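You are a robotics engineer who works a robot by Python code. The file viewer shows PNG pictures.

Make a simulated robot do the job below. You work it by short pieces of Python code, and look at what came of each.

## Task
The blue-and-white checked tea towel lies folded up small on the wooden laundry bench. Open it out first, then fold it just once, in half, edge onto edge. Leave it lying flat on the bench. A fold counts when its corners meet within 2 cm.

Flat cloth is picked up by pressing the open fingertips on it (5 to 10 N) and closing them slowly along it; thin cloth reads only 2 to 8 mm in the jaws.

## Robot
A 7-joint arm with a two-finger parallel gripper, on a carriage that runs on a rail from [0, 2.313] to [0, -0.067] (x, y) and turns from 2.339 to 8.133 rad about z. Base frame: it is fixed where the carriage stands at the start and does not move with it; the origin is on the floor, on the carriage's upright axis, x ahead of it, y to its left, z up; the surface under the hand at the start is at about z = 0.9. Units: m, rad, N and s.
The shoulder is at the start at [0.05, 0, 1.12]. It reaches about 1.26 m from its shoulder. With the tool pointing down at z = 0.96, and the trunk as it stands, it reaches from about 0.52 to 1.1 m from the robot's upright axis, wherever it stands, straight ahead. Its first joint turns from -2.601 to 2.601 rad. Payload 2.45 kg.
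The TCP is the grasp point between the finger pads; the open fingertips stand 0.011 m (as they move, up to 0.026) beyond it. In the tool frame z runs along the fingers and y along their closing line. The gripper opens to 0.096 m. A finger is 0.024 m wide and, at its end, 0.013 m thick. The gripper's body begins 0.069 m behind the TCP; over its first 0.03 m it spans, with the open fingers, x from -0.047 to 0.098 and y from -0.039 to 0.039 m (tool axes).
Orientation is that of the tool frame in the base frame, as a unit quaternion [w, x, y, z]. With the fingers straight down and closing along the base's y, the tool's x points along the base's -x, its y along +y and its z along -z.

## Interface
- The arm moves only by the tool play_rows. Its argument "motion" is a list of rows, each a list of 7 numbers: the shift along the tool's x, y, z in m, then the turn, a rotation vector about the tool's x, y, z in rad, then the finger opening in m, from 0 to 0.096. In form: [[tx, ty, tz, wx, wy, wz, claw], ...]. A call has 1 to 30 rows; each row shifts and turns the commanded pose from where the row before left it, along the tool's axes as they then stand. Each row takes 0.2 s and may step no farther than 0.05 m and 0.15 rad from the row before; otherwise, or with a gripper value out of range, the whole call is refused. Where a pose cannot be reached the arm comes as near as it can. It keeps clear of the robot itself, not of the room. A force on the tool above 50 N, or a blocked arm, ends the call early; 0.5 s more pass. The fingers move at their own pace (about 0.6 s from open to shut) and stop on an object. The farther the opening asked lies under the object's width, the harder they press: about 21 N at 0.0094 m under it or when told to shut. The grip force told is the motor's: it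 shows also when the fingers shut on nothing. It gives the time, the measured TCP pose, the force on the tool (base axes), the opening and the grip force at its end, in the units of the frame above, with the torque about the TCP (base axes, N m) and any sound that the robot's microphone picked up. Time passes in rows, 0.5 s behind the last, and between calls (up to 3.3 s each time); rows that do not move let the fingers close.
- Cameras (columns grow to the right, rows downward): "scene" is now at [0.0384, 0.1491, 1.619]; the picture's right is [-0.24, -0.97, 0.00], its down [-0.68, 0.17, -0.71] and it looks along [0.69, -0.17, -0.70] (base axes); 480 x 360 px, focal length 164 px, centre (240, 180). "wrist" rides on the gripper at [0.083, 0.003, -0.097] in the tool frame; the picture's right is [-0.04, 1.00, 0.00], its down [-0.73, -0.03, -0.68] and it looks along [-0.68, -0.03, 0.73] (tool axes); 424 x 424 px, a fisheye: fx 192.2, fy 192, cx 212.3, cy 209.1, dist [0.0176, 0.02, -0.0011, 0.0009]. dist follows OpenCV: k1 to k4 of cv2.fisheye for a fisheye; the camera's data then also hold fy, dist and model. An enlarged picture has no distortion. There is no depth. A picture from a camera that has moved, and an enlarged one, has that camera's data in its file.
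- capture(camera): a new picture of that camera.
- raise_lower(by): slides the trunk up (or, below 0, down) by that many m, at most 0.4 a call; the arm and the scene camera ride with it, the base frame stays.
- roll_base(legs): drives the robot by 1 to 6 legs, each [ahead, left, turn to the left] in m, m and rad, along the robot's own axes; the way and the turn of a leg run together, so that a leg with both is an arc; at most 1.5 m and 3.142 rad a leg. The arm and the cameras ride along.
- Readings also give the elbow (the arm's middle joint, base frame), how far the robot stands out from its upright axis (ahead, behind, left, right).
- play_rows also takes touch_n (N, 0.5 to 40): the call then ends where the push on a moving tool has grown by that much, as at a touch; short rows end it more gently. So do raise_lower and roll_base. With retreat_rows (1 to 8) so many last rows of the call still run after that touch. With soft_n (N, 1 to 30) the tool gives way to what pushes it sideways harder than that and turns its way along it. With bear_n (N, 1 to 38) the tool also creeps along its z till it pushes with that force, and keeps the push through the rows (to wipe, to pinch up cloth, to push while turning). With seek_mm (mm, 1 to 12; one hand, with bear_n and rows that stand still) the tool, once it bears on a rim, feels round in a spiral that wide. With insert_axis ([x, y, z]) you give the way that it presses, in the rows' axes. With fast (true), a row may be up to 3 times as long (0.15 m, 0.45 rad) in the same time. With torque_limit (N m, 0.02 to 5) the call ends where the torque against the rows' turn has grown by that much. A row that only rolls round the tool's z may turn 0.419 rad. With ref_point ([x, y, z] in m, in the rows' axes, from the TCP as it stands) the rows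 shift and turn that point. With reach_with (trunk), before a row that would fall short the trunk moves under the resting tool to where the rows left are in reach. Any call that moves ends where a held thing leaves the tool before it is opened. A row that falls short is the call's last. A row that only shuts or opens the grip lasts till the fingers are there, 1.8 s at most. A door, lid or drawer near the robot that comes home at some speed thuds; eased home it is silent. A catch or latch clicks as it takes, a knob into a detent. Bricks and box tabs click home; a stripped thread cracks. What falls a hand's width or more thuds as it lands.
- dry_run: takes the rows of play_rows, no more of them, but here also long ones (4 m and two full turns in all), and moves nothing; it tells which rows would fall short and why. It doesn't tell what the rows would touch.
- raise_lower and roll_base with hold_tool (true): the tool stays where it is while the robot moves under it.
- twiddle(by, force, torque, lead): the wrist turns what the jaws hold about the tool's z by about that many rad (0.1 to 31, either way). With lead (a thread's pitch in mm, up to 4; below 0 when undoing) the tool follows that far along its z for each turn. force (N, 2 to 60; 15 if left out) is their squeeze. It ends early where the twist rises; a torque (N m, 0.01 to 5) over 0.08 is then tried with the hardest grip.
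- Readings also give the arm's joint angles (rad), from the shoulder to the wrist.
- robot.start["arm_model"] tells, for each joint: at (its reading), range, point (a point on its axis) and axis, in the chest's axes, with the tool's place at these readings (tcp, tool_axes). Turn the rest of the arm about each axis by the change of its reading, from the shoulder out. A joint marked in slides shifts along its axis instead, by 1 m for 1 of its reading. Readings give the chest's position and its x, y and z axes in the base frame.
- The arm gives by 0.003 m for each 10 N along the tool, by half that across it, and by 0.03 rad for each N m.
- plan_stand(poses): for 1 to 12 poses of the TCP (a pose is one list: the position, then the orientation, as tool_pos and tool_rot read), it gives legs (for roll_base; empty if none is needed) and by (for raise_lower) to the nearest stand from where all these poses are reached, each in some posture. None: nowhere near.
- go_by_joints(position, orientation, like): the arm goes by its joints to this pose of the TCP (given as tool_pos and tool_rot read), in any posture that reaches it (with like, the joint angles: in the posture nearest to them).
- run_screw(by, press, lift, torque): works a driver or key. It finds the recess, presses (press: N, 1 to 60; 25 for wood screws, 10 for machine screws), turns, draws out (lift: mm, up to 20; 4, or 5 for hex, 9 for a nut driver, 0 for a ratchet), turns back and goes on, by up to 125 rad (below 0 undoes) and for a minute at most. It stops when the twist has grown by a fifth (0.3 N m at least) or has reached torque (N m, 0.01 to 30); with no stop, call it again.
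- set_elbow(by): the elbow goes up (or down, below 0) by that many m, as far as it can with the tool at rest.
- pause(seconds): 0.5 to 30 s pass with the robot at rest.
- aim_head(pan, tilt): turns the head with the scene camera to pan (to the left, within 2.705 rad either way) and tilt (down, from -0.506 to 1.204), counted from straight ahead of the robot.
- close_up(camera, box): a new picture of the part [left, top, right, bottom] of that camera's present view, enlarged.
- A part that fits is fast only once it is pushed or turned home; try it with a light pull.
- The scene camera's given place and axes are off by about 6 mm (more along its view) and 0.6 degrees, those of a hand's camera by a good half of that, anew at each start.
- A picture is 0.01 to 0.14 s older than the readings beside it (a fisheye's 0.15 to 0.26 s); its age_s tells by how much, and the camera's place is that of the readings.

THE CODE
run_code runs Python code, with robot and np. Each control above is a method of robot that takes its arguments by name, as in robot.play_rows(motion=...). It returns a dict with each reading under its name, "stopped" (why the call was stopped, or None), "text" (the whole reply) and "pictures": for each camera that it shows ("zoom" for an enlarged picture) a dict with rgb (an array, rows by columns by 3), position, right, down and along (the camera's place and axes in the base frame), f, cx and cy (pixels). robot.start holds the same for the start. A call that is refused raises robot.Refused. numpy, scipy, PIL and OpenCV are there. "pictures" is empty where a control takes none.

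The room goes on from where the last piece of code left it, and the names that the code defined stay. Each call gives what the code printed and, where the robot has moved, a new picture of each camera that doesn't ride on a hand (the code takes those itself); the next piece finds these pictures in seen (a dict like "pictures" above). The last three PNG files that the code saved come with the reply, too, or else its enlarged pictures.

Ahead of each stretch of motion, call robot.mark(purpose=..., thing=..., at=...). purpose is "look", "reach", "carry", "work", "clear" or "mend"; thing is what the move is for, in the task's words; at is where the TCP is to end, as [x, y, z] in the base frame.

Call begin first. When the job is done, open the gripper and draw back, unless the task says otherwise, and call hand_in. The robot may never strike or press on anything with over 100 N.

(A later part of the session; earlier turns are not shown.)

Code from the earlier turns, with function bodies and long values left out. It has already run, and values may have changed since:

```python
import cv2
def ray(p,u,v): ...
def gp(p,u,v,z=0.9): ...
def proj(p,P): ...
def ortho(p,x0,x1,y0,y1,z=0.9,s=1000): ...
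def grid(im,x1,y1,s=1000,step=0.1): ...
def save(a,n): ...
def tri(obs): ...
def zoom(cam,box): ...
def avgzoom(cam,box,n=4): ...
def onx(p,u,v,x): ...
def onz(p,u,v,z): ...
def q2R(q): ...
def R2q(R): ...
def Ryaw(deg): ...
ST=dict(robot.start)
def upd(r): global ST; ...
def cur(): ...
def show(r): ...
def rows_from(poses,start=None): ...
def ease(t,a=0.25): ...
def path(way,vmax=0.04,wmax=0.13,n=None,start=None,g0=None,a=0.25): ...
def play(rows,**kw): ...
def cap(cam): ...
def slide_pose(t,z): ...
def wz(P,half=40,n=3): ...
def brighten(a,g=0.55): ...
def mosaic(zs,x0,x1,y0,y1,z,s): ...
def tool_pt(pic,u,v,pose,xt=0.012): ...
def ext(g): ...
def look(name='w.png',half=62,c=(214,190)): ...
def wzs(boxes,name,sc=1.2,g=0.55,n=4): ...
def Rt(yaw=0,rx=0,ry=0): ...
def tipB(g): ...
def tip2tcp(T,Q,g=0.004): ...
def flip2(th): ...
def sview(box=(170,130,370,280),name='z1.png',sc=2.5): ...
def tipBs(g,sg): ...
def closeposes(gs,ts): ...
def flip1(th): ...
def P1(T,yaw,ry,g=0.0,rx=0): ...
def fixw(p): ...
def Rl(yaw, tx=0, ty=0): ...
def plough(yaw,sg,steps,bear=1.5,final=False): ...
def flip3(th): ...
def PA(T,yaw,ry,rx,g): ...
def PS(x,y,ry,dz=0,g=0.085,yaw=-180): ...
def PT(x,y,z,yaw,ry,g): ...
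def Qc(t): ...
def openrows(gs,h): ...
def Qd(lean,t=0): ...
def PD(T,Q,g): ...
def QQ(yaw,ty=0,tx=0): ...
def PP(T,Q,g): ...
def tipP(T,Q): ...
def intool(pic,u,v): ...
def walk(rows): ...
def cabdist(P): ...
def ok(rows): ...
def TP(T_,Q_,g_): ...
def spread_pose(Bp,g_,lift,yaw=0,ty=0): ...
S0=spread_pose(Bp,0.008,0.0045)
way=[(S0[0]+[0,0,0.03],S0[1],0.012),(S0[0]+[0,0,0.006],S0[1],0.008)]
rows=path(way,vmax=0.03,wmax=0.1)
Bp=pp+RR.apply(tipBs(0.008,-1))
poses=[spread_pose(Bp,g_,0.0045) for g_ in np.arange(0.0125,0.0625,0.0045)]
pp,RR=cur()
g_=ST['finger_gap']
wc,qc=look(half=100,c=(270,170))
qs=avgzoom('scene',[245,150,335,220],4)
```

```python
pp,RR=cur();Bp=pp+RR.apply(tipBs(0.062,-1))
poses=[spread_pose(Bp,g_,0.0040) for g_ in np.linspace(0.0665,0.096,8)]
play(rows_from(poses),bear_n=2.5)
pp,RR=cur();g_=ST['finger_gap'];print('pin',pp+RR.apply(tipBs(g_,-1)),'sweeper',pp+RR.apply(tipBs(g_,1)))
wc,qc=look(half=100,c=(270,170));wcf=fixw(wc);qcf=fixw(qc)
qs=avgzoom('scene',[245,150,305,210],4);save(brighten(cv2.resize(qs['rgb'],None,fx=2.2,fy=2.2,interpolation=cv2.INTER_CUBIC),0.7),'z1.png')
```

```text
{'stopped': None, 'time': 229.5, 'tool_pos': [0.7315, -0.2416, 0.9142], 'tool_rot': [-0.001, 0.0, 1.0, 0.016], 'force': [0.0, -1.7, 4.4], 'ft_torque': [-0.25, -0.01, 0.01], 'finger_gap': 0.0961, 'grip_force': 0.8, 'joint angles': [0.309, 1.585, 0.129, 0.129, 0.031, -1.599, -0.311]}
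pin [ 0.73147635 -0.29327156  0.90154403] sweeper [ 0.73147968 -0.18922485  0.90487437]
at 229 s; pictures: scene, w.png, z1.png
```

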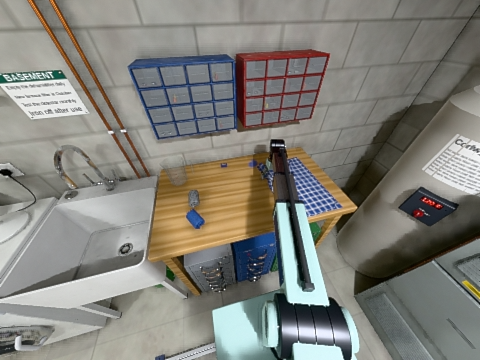

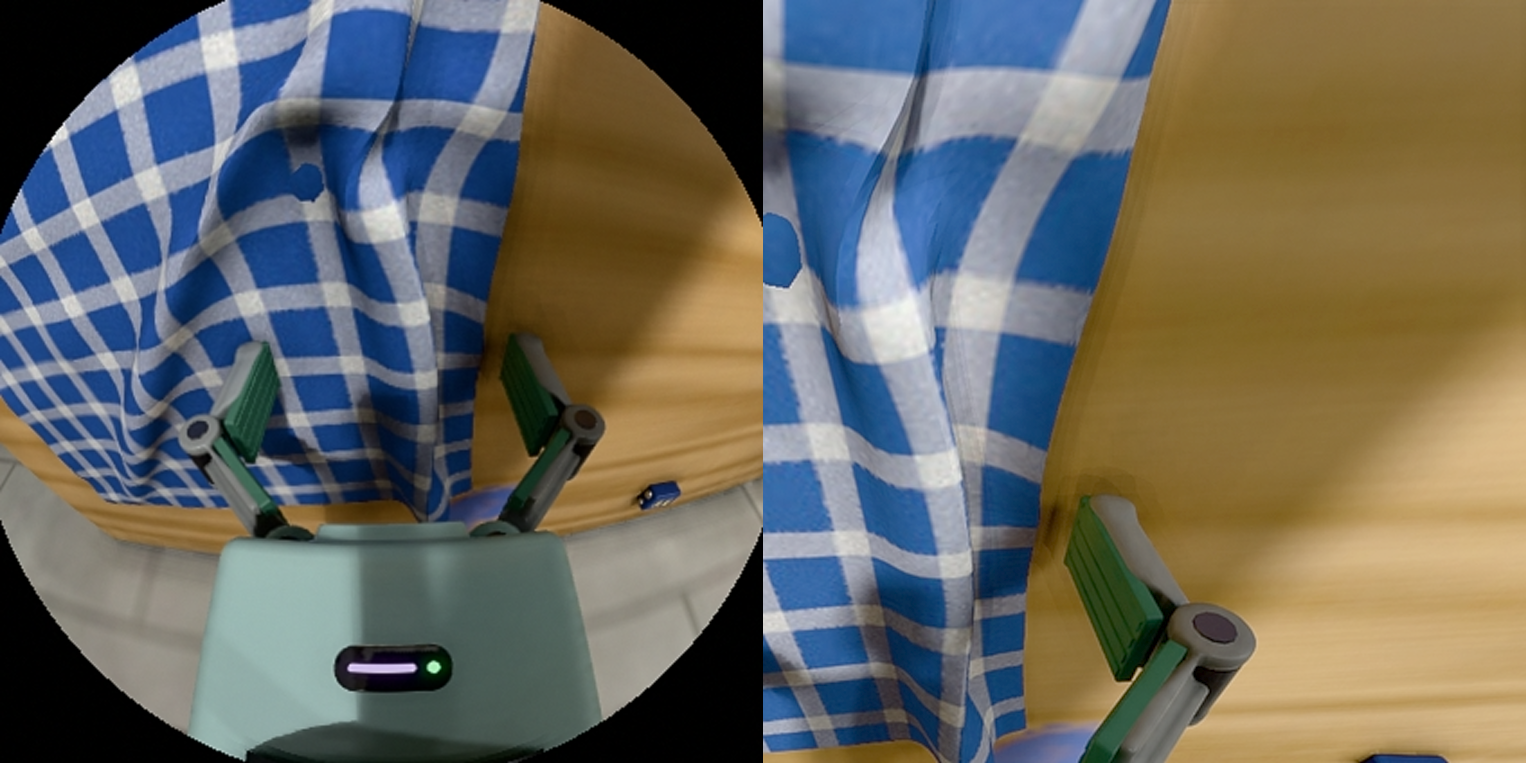

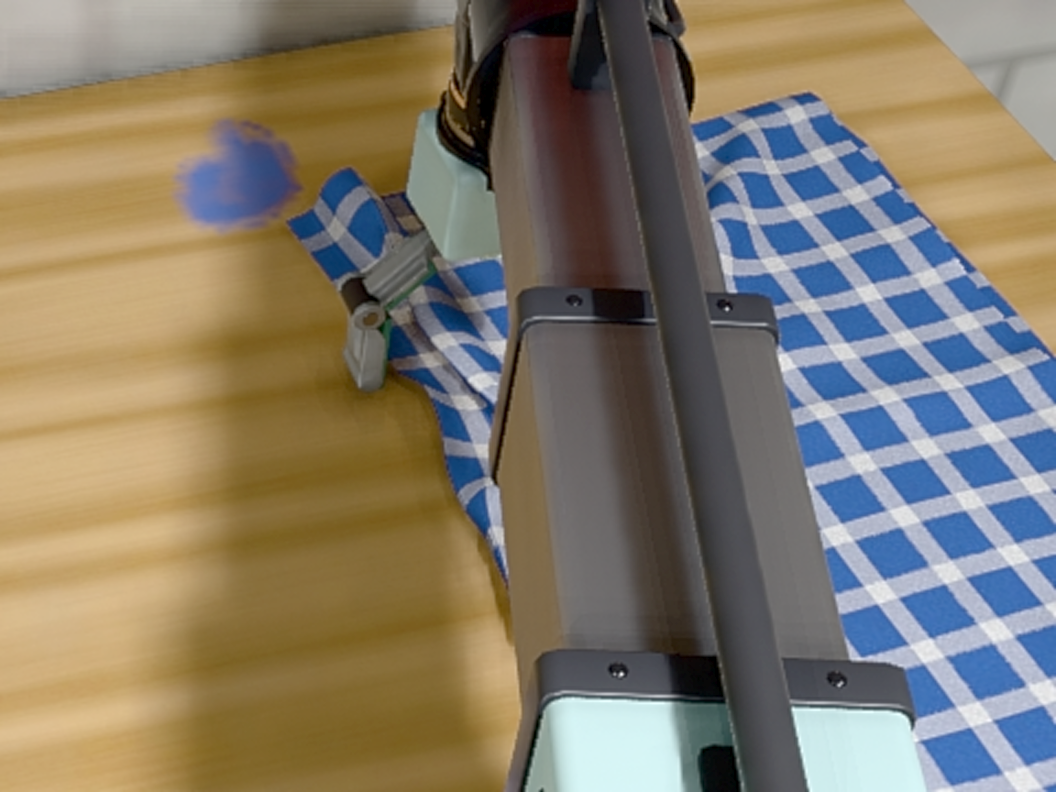

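```python
qs2=dict(qs);qs2['position']=qs['position']+np.array([0.012,0.012,0])
for nm,a_,b_ in [('crest .71',(452,357),(410,312)),('crest .68',(487,385),(385,225)),('stripe10 .68',(462,428),(430,208))]:
    X_,r_=tri([(qs2,a_[0]/2.2,a_[1]/2.2),(wcf,b_[0]/1.8,b_[1]/1.8)]);print(nm,X_.round(3),np.round(r_,4))
for nm,b_ in [('stripe8',(335,293)),('stripe8b',(355,367)),('stripe10',(447,365)),('fold',(478,365)),('fold2',(488,310)),('fold far',(470,490))]:
    print(nm,gp(wcf,b_[0]/1.8,b_[1]/1.8,0.904).round(3))
for z_ in (0.91,0.915,0.92,0.925): print('crest',gp(wcf,420/1.8,380/1.8,z_).round(3))
qs_=wzs([(235,200,55)],'w.png',sc=2.4,g=0.7,n=4)
```

```text
crest .71 [ 0.716 -0.23   0.914] [0.0093 0.0093]
crest .68 [ 0.677 -0.234  0.934] [0.0113 0.0113]
stripe10 .68 [ 0.678 -0.222  0.91 ] [0.0082 0.0082]
stripe8 [ 0.703 -0.26   0.904]
stripe8b [ 0.738 -0.256  0.904]
stripe10 [ 0.739 -0.217  0.904]
fold [ 0.74  -0.203  0.904]
fold2 [ 0.712 -0.203  0.904]
fold far [ 0.852 -0.19   0.904]
crest [ 0.741 -0.229  0.91 ]
crest [ 0.737 -0.23   0.915]
crest [ 0.732 -0.231  0.92 ]
crest [ 0.727 -0.231  0.925]
at 229 s; pictures: w.png
```

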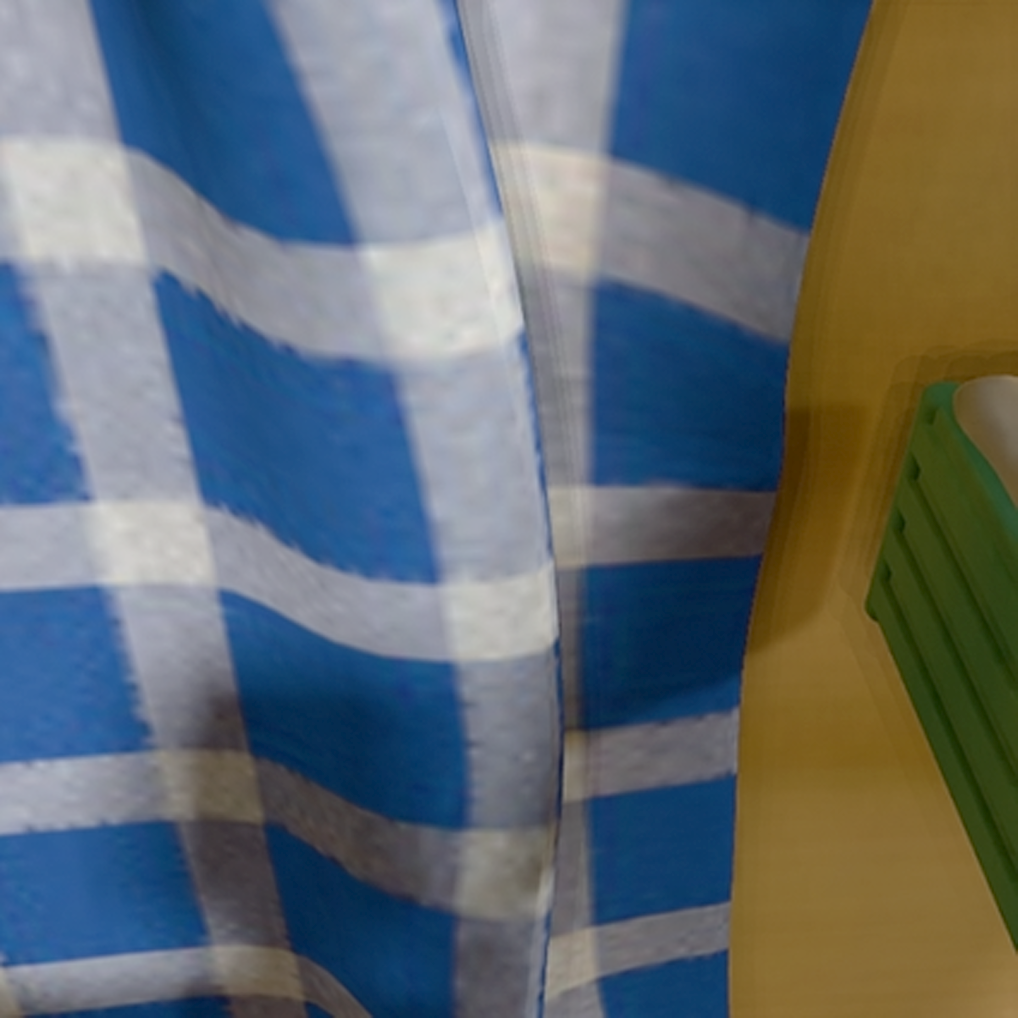

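```python
Qv=QQ(0,0,0)
Pc=np.array([0.732,-0.237,0.912+0.0245])
robot.mark(purpose='reach',thing='pleat along the fold of the tea towel',at=[float(x) for x in Pc])
pp,RR=cur()
poses=[(pp+(Pc-pp)*0.4,Qv,0.096),(pp+(Pc-pp)*0.85,Qv,0.08),(Pc,Qv,0.06),(Pc,Qv,0.045),(Pc,Qv,0.032),(Pc,Qv,0.022),(Pc,Qv,0.014),(Pc,Qv,0.0)]
play(rows_from(poses))
wc,qc=look(half=62);wcf=fixw(wc);qcf=fixw(qc)
qs=avgzoom('scene',[245,150,305,210],4);save(brighten(cv2.resize(qs['rgb'],None,fx=2.2,fy=2.2,interpolation=cv2.INTER_CUBIC),0.7),'z1.png')
```

```text
{'stopped': None, 'time': 237.3, 'tool_pos': [0.7315, -0.2379, 0.9358], 'tool_rot': [-0.001, 0.0, 1.0, 0.002], 'force': [0.6, 0.8, -0.5], 'ft_torque': [-0.02, -0.02, -0.02], 'finger_gap': 0.002, 'grip_force': 21.5, 'joint angles': [0.295, 1.616, 0.127, 0.127, 0.002, -1.62, -0.297]}
at 237 s; pictures: scene, w.png, z1.png
```

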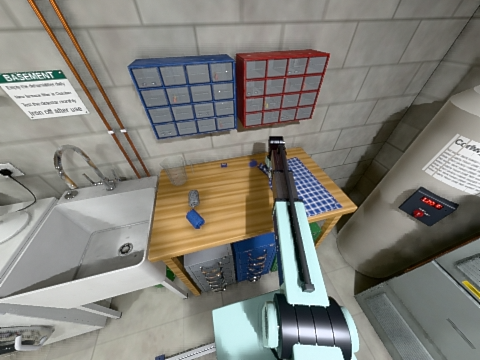

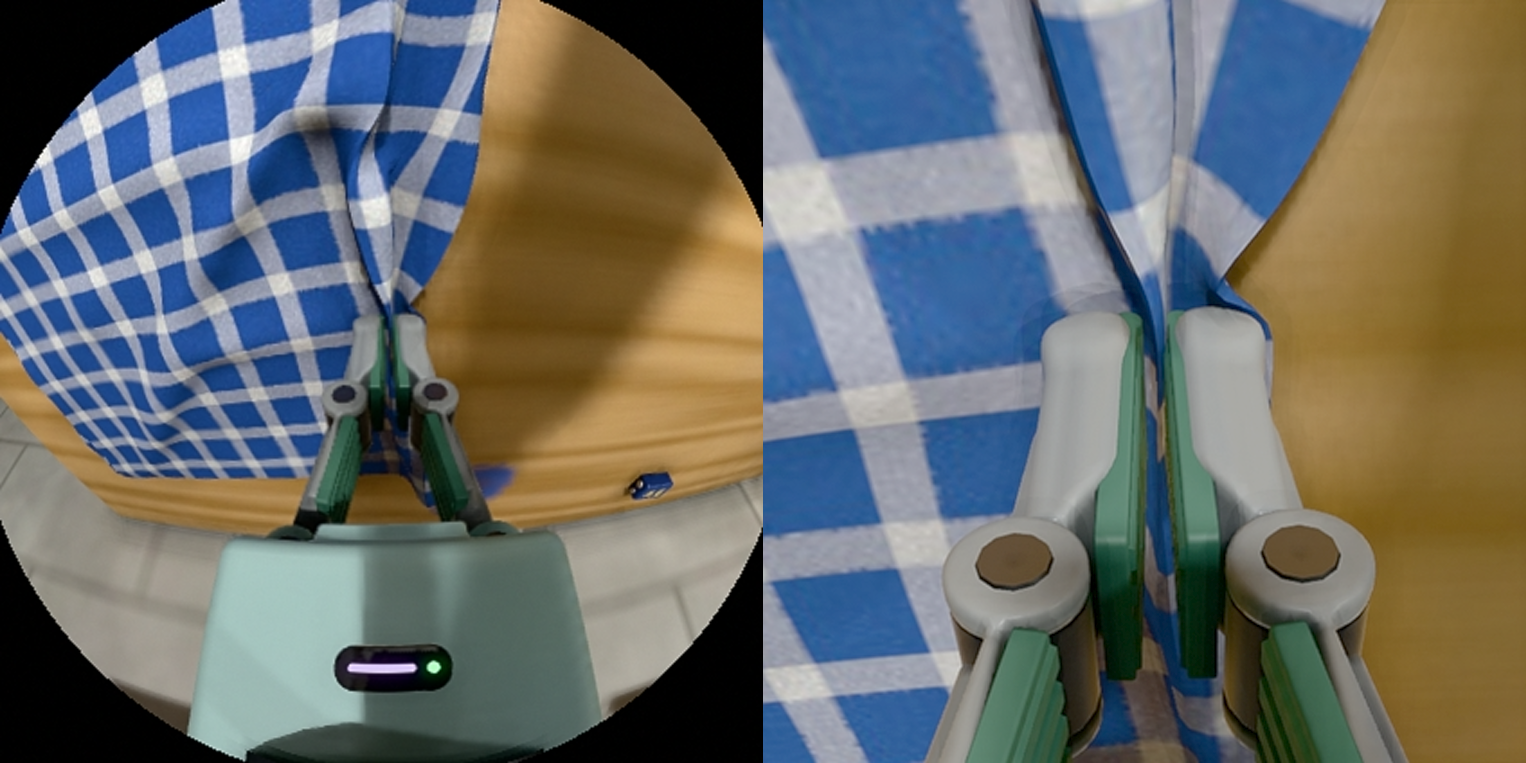

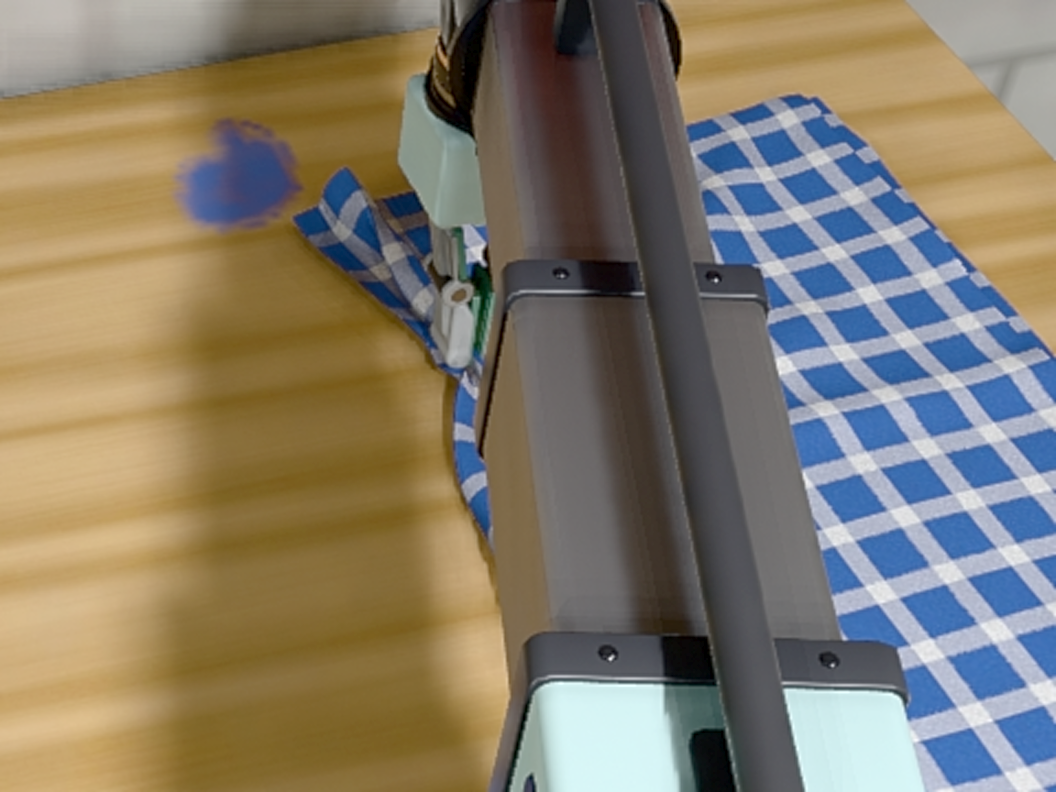

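```python
qs_=wzs([(222,175,36),(222,245,40)],'w.png',sc=1.9,g=0.65,n=5)
qs=avgzoom('scene',[258,162,284,188],8);save(brighten(cv2.resize(qs['rgb'],None,fx=2.4,fy=2.4,interpolation=cv2.INTER_CUBIC),0.6),'z1.png')
```

```text
at 237 s; pictures: w.png, z1.png
```

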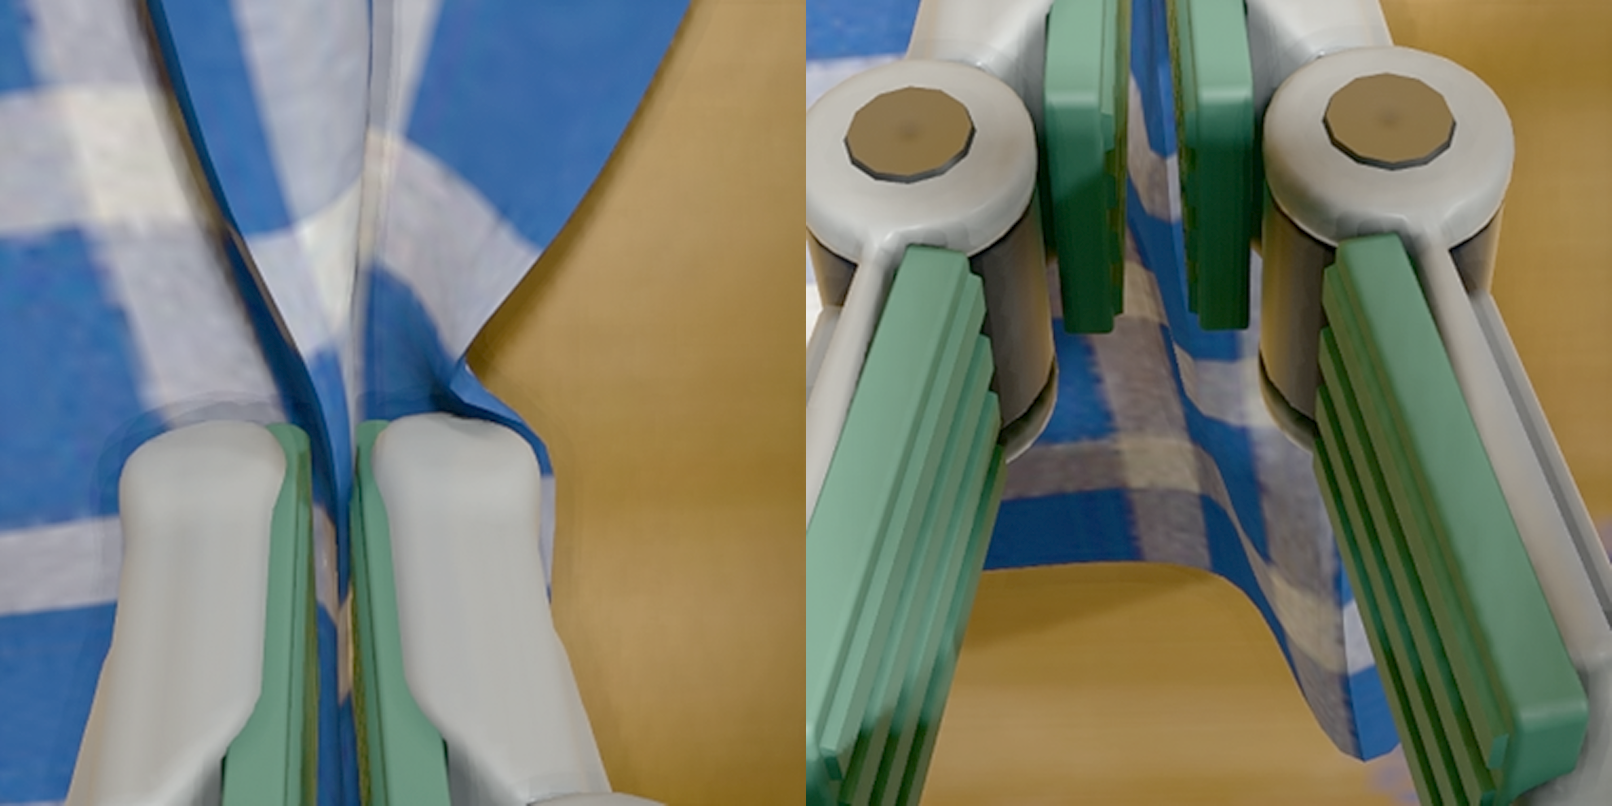

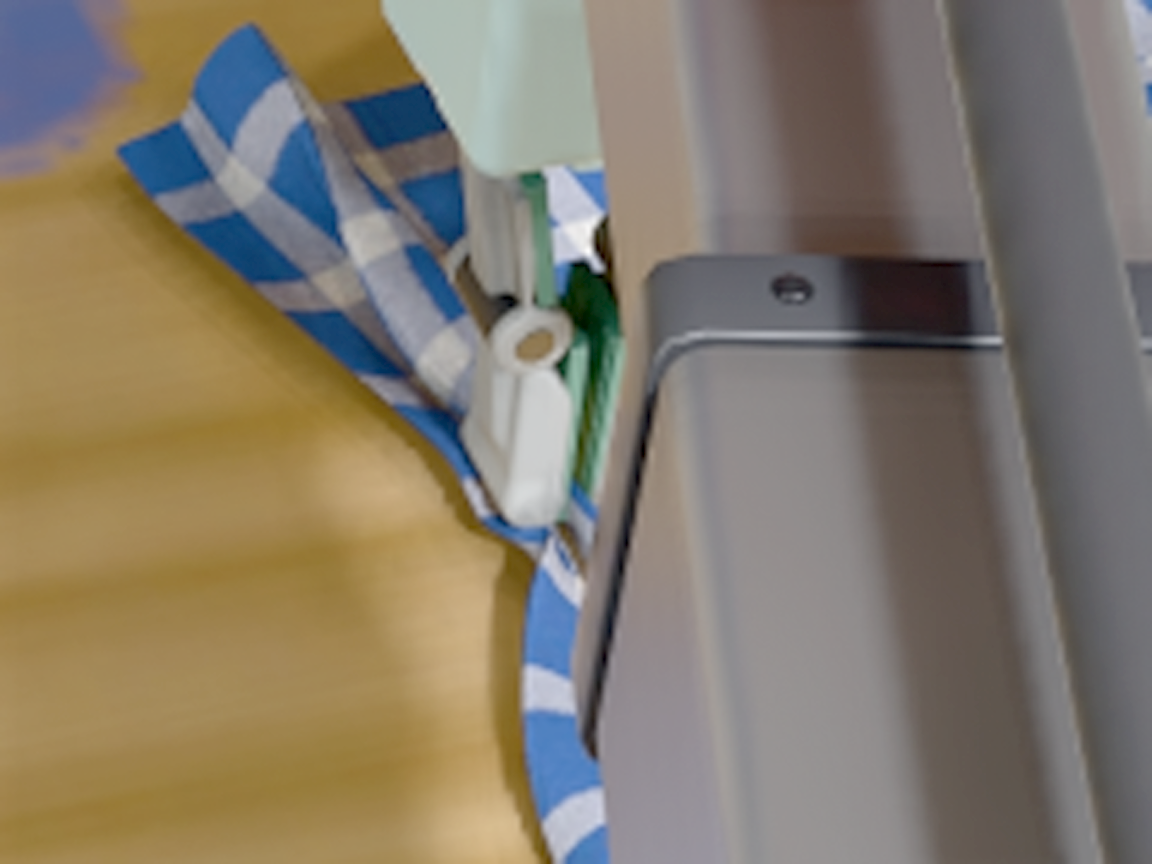

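```python
robot.mark(purpose='work',thing='tea towel: feed the pleat into the fold',at=[0.732,-0.229,0.93])
rows=path([tipP((0.732,-0.246,0.928),Qv),tipP((0.732,-0.255,0.94),Qv)],vmax=0.01,g0=0.0)
play(rows)
wc,qc=look(half=80,c=(235,170));wcf=fixw(wc);qcf=fixw(qc)
qs=avgzoom('scene',[252,158,292,208],6);save(brighten(cv2.resize(qs['rgb'],None,fx=2.4,fy=2.4,interpolation=cv2.INTER_CUBIC),0.6),'z1.png')
```

```text
{'stopped': None, 'time': 238.9, 'tool_pos': [0.7341, -0.2544, 0.9624], 'tool_rot': [-0.001, 0.0, 1.0, 0.002], 'force': [-0.7, 0.3, -0.1], 'ft_torque': [-0.01, -0.01, 0.01], 'finger_gap': 0.002, 'grip_force': 21.2, 'joint angles': [0.316, 1.655, 0.131, 0.131, 0.002, -1.658, -0.319]}
at 239 s; pictures: scene, w.png, z1.png
```

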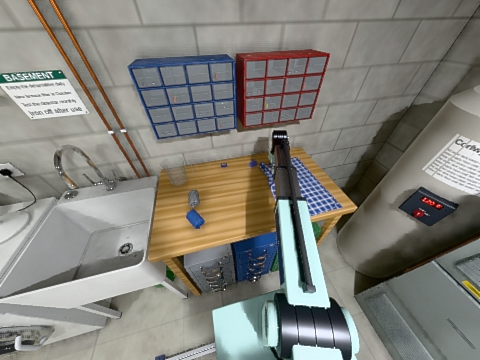

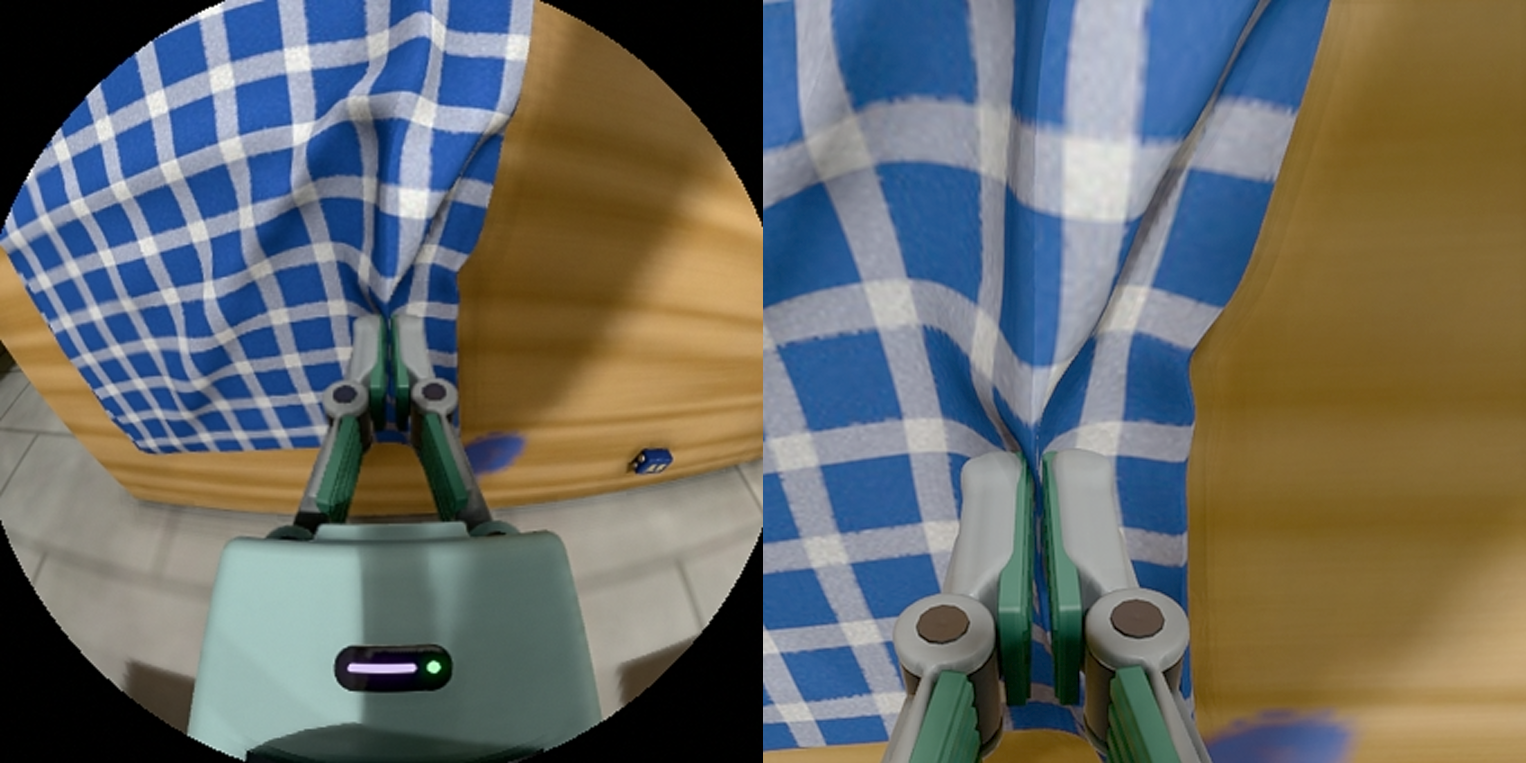

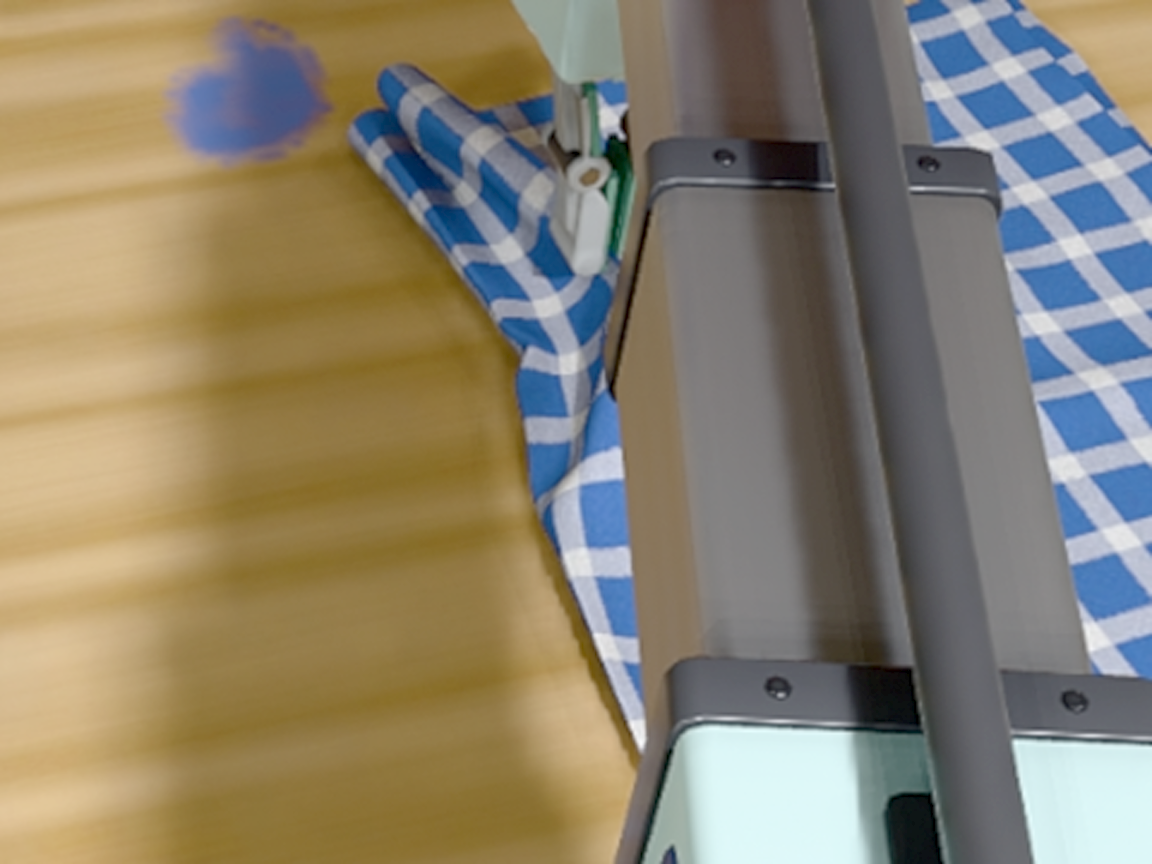

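```python
rows=path([tipP((0.734,-0.251,0.92),Qv),tipP((0.734,-0.249,0.9075),Qv)],vmax=0.009,g0=0.0)
play(rows)
wc,qc=look(half=80,c=(235,170));wcf=fixw(wc);qcf=fixw(qc)
qs=avgzoom('scene',[252,158,292,208],6);save(brighten(cv2.resize(qs['rgb'],None,fx=2.4,fy=2.4,interpolation=cv2.INTER_CUBIC),0.6),'z1.png')
```

```text
{'stopped': None, 'time': 240.4, 'tool_pos': [0.7316, -0.249, 0.9336], 'tool_rot': [0.003, 0.002, 1.0, 0.0], 'force': [-0.1, 0.0, 1.5], 'ft_torque': [-0.01, 0.0, -0.02], 'finger_gap': 0.002, 'grip_force': 20.9, 'joint angles': [0.309, 1.613, 0.129, 0.127, 0.002, -1.607, -0.312]}
at 240 s; pictures: scene, w.png, z1.png
```

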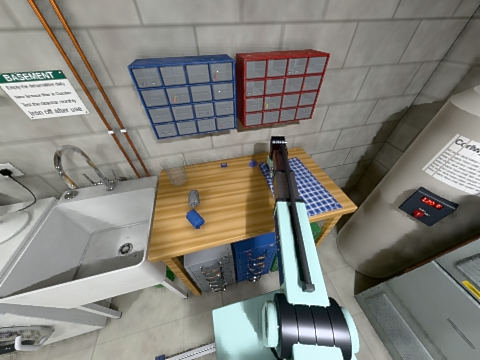

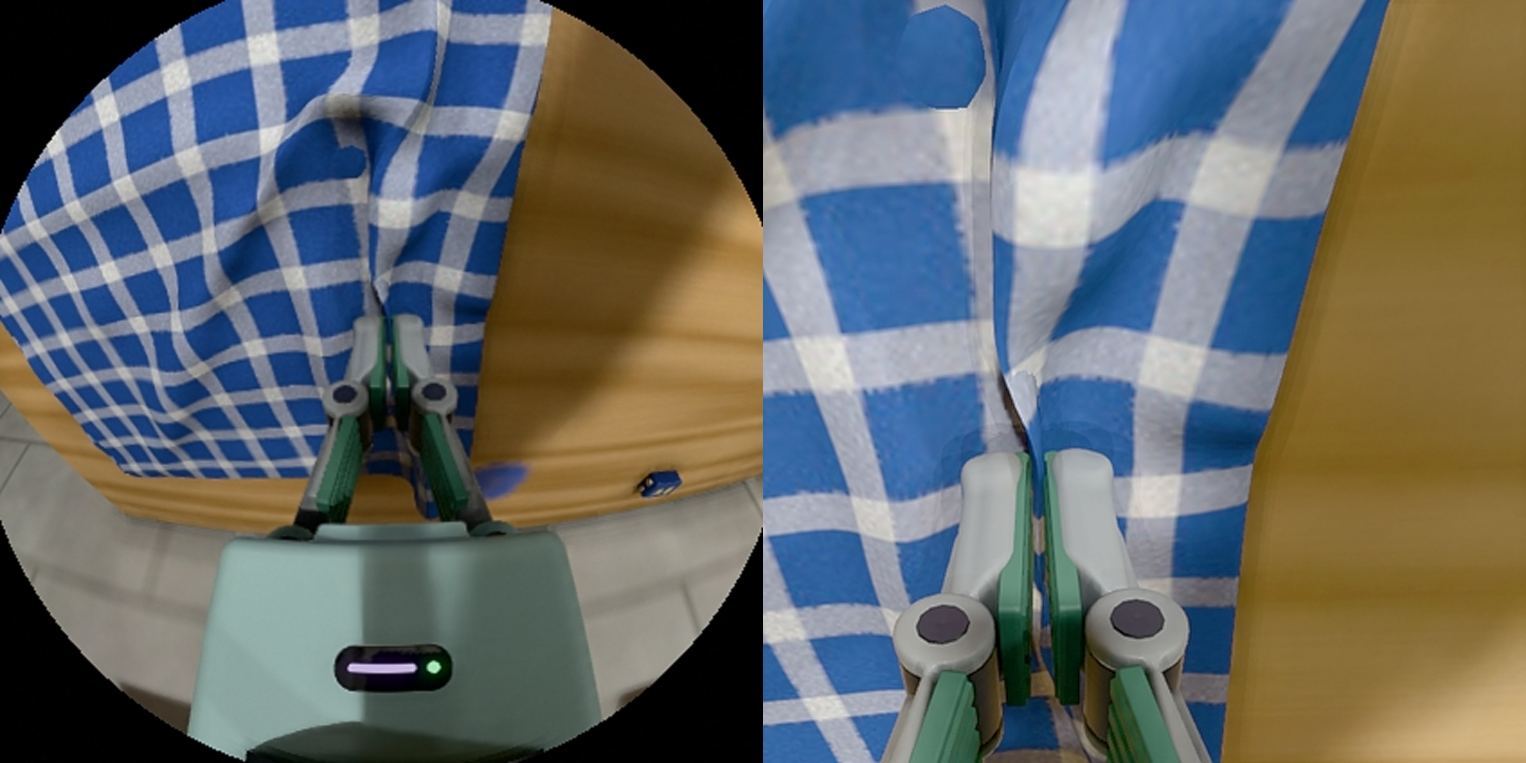

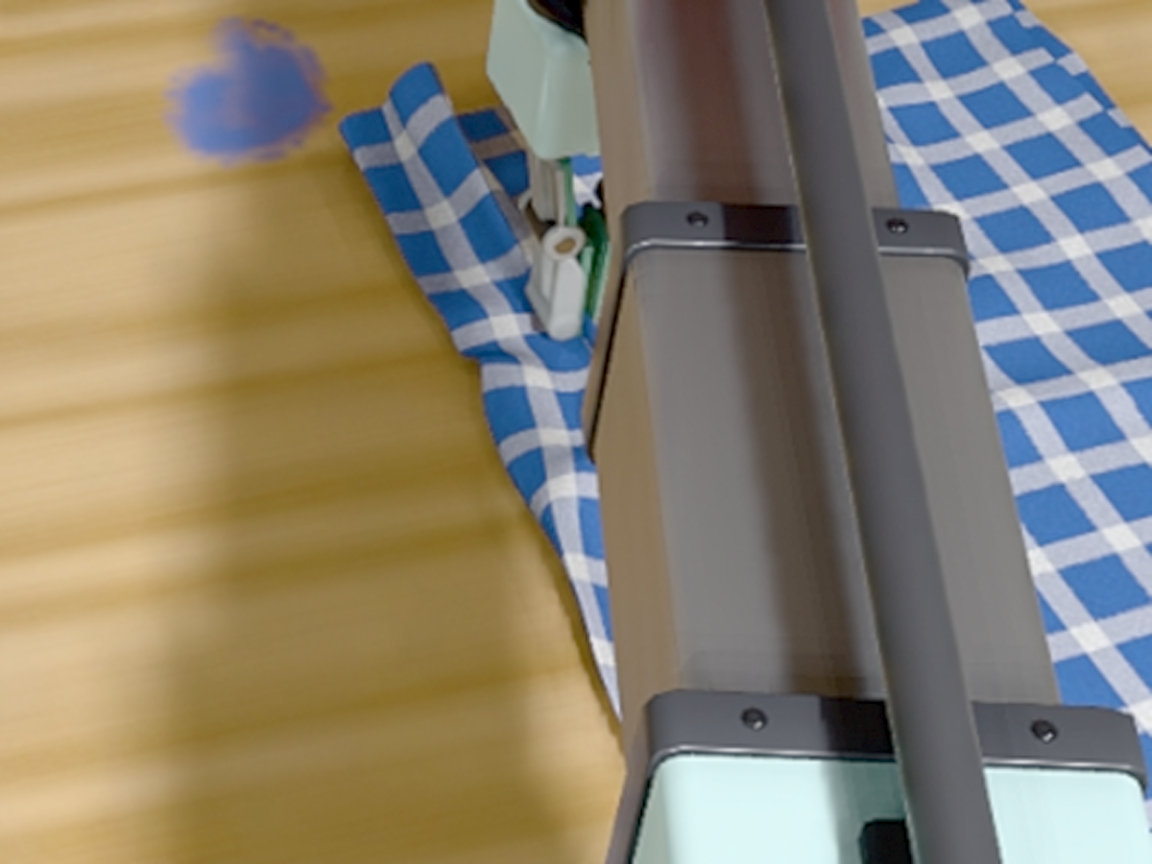

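```python
rows=path([(cur()[0]+[0,0.022,0.0],Qv,0.0)],vmax=0.006,g0=0.0)
play(rows+[[0,0,0,0,0,0,0.0]]*2)
wc,qc=look(half=80,c=(235,170));wcf=fixw(wc);qcf=fixw(qc)
qs=avgzoom('scene',[252,158,292,208],6);save(brighten(cv2.resize(qs['rgb'],None,fx=2.4,fy=2.4,interpolation=cv2.INTER_CUBIC),0.6),'z1.png')
```

```text
{'stopped': None, 'time': 241.9, 'tool_pos': [0.7332, -0.2273, 0.9325], 'tool_rot': [0.0, -0.004, 1.0, -0.001], 'force': [0.7, -0.9, 3.1], 'ft_torque': [-0.01, -0.01, 0.02], 'finger_gap': 0.002, 'grip_force': 20.8, 'joint angles': [0.279, 1.613, 0.127, 0.126, 0.0, -1.614, -0.291]}
at 242 s; pictures: scene, w.png, z1.png
```

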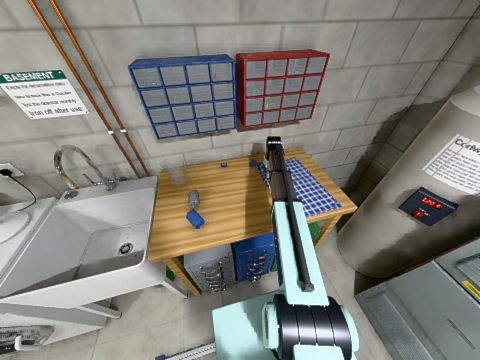

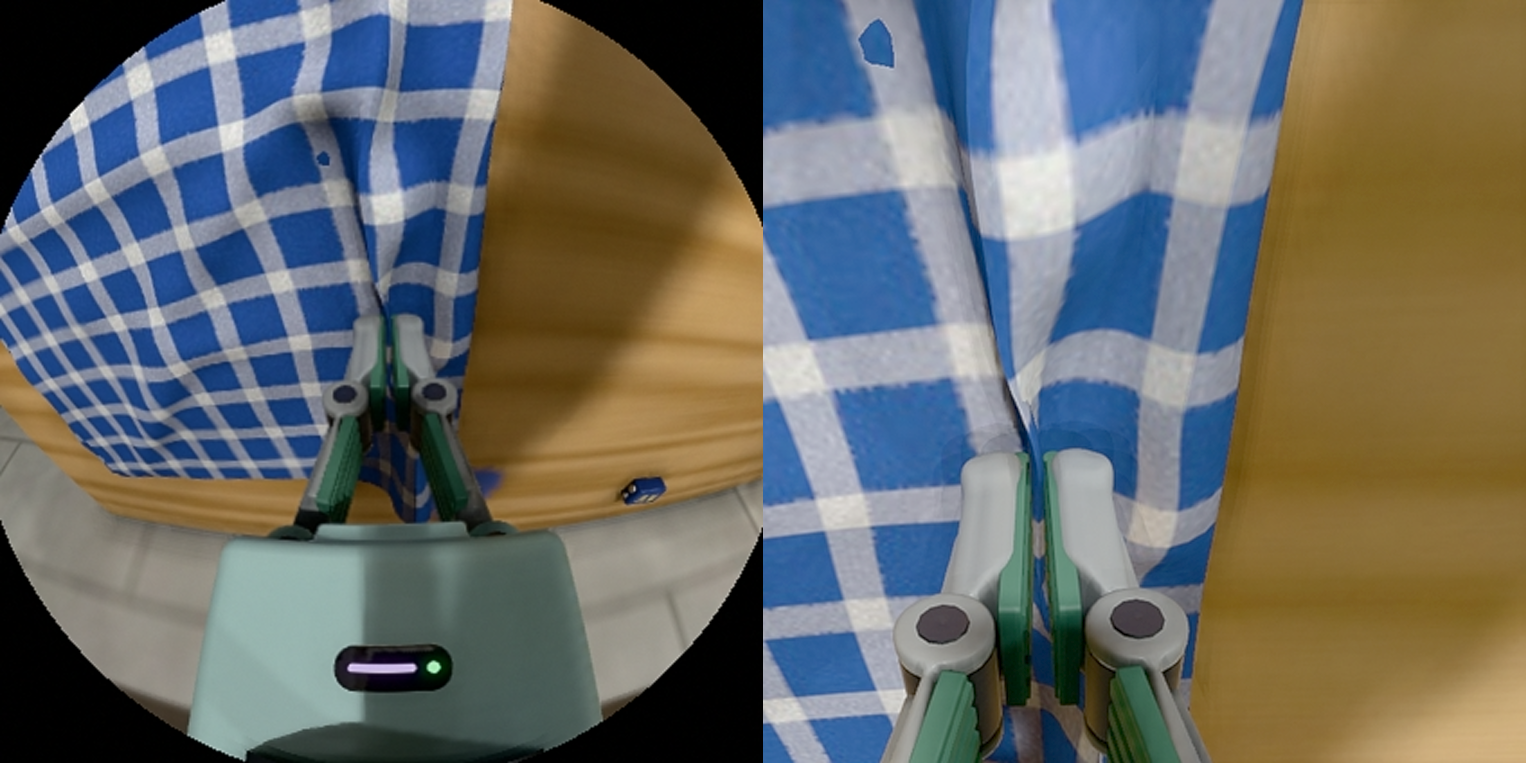

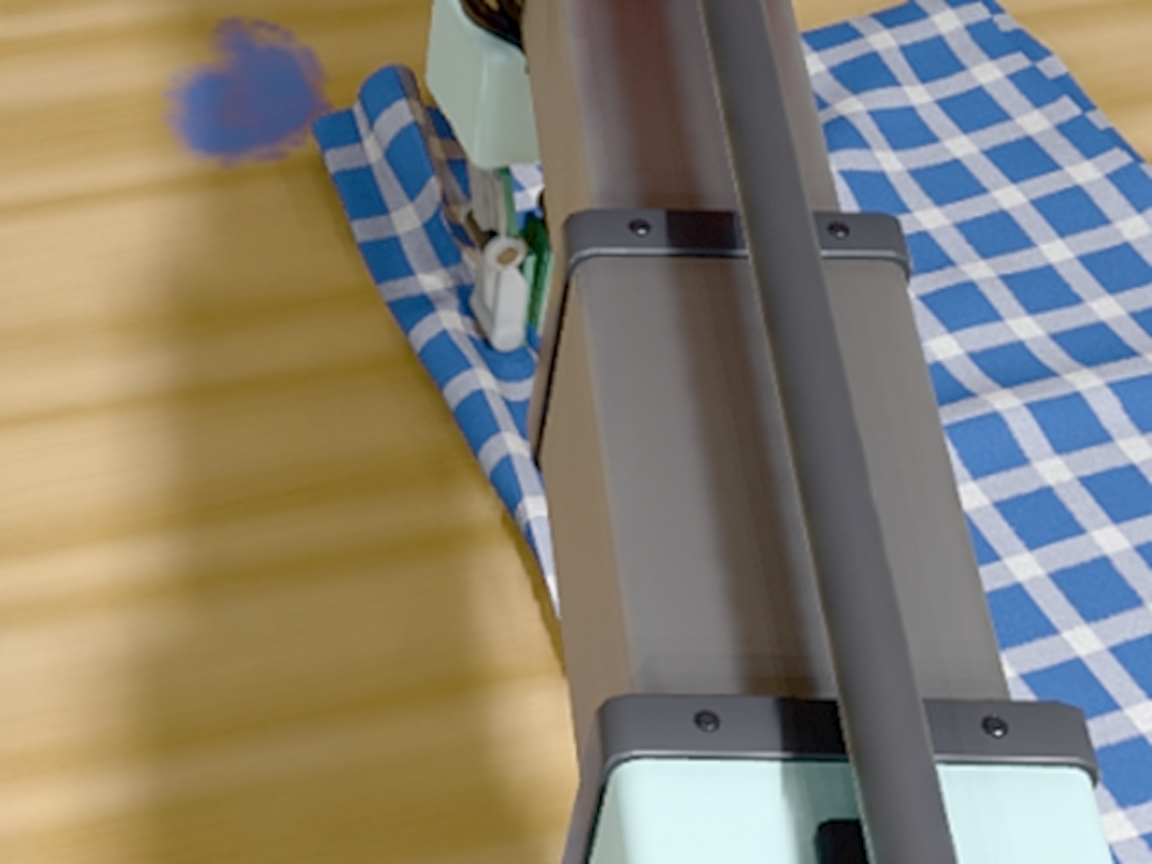

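```python
save(grid(brighten(ortho(wcf,0.62,0.92,-0.55,-0.13,0.903,2600),0.7),0.92,-0.13,2600,0.05),'o.png')
qs=avgzoom('scene',[230,140,370,245],5);qs2=dict(qs);qs2['position']=qs['position']+np.array([0.012,0.012,0])
save(grid(ortho(qs2,0.38,0.95,-0.60,-0.05,0.903,1800),0.95,-0.05,1800,0.05),'z1.png')
qs_=wzs([(60,245,26),(35,200,26)],'w.png',sc=1.7,g=0.7,n=5)
```

```text
at 242 s; pictures: o.png, z1.png, w.png
```

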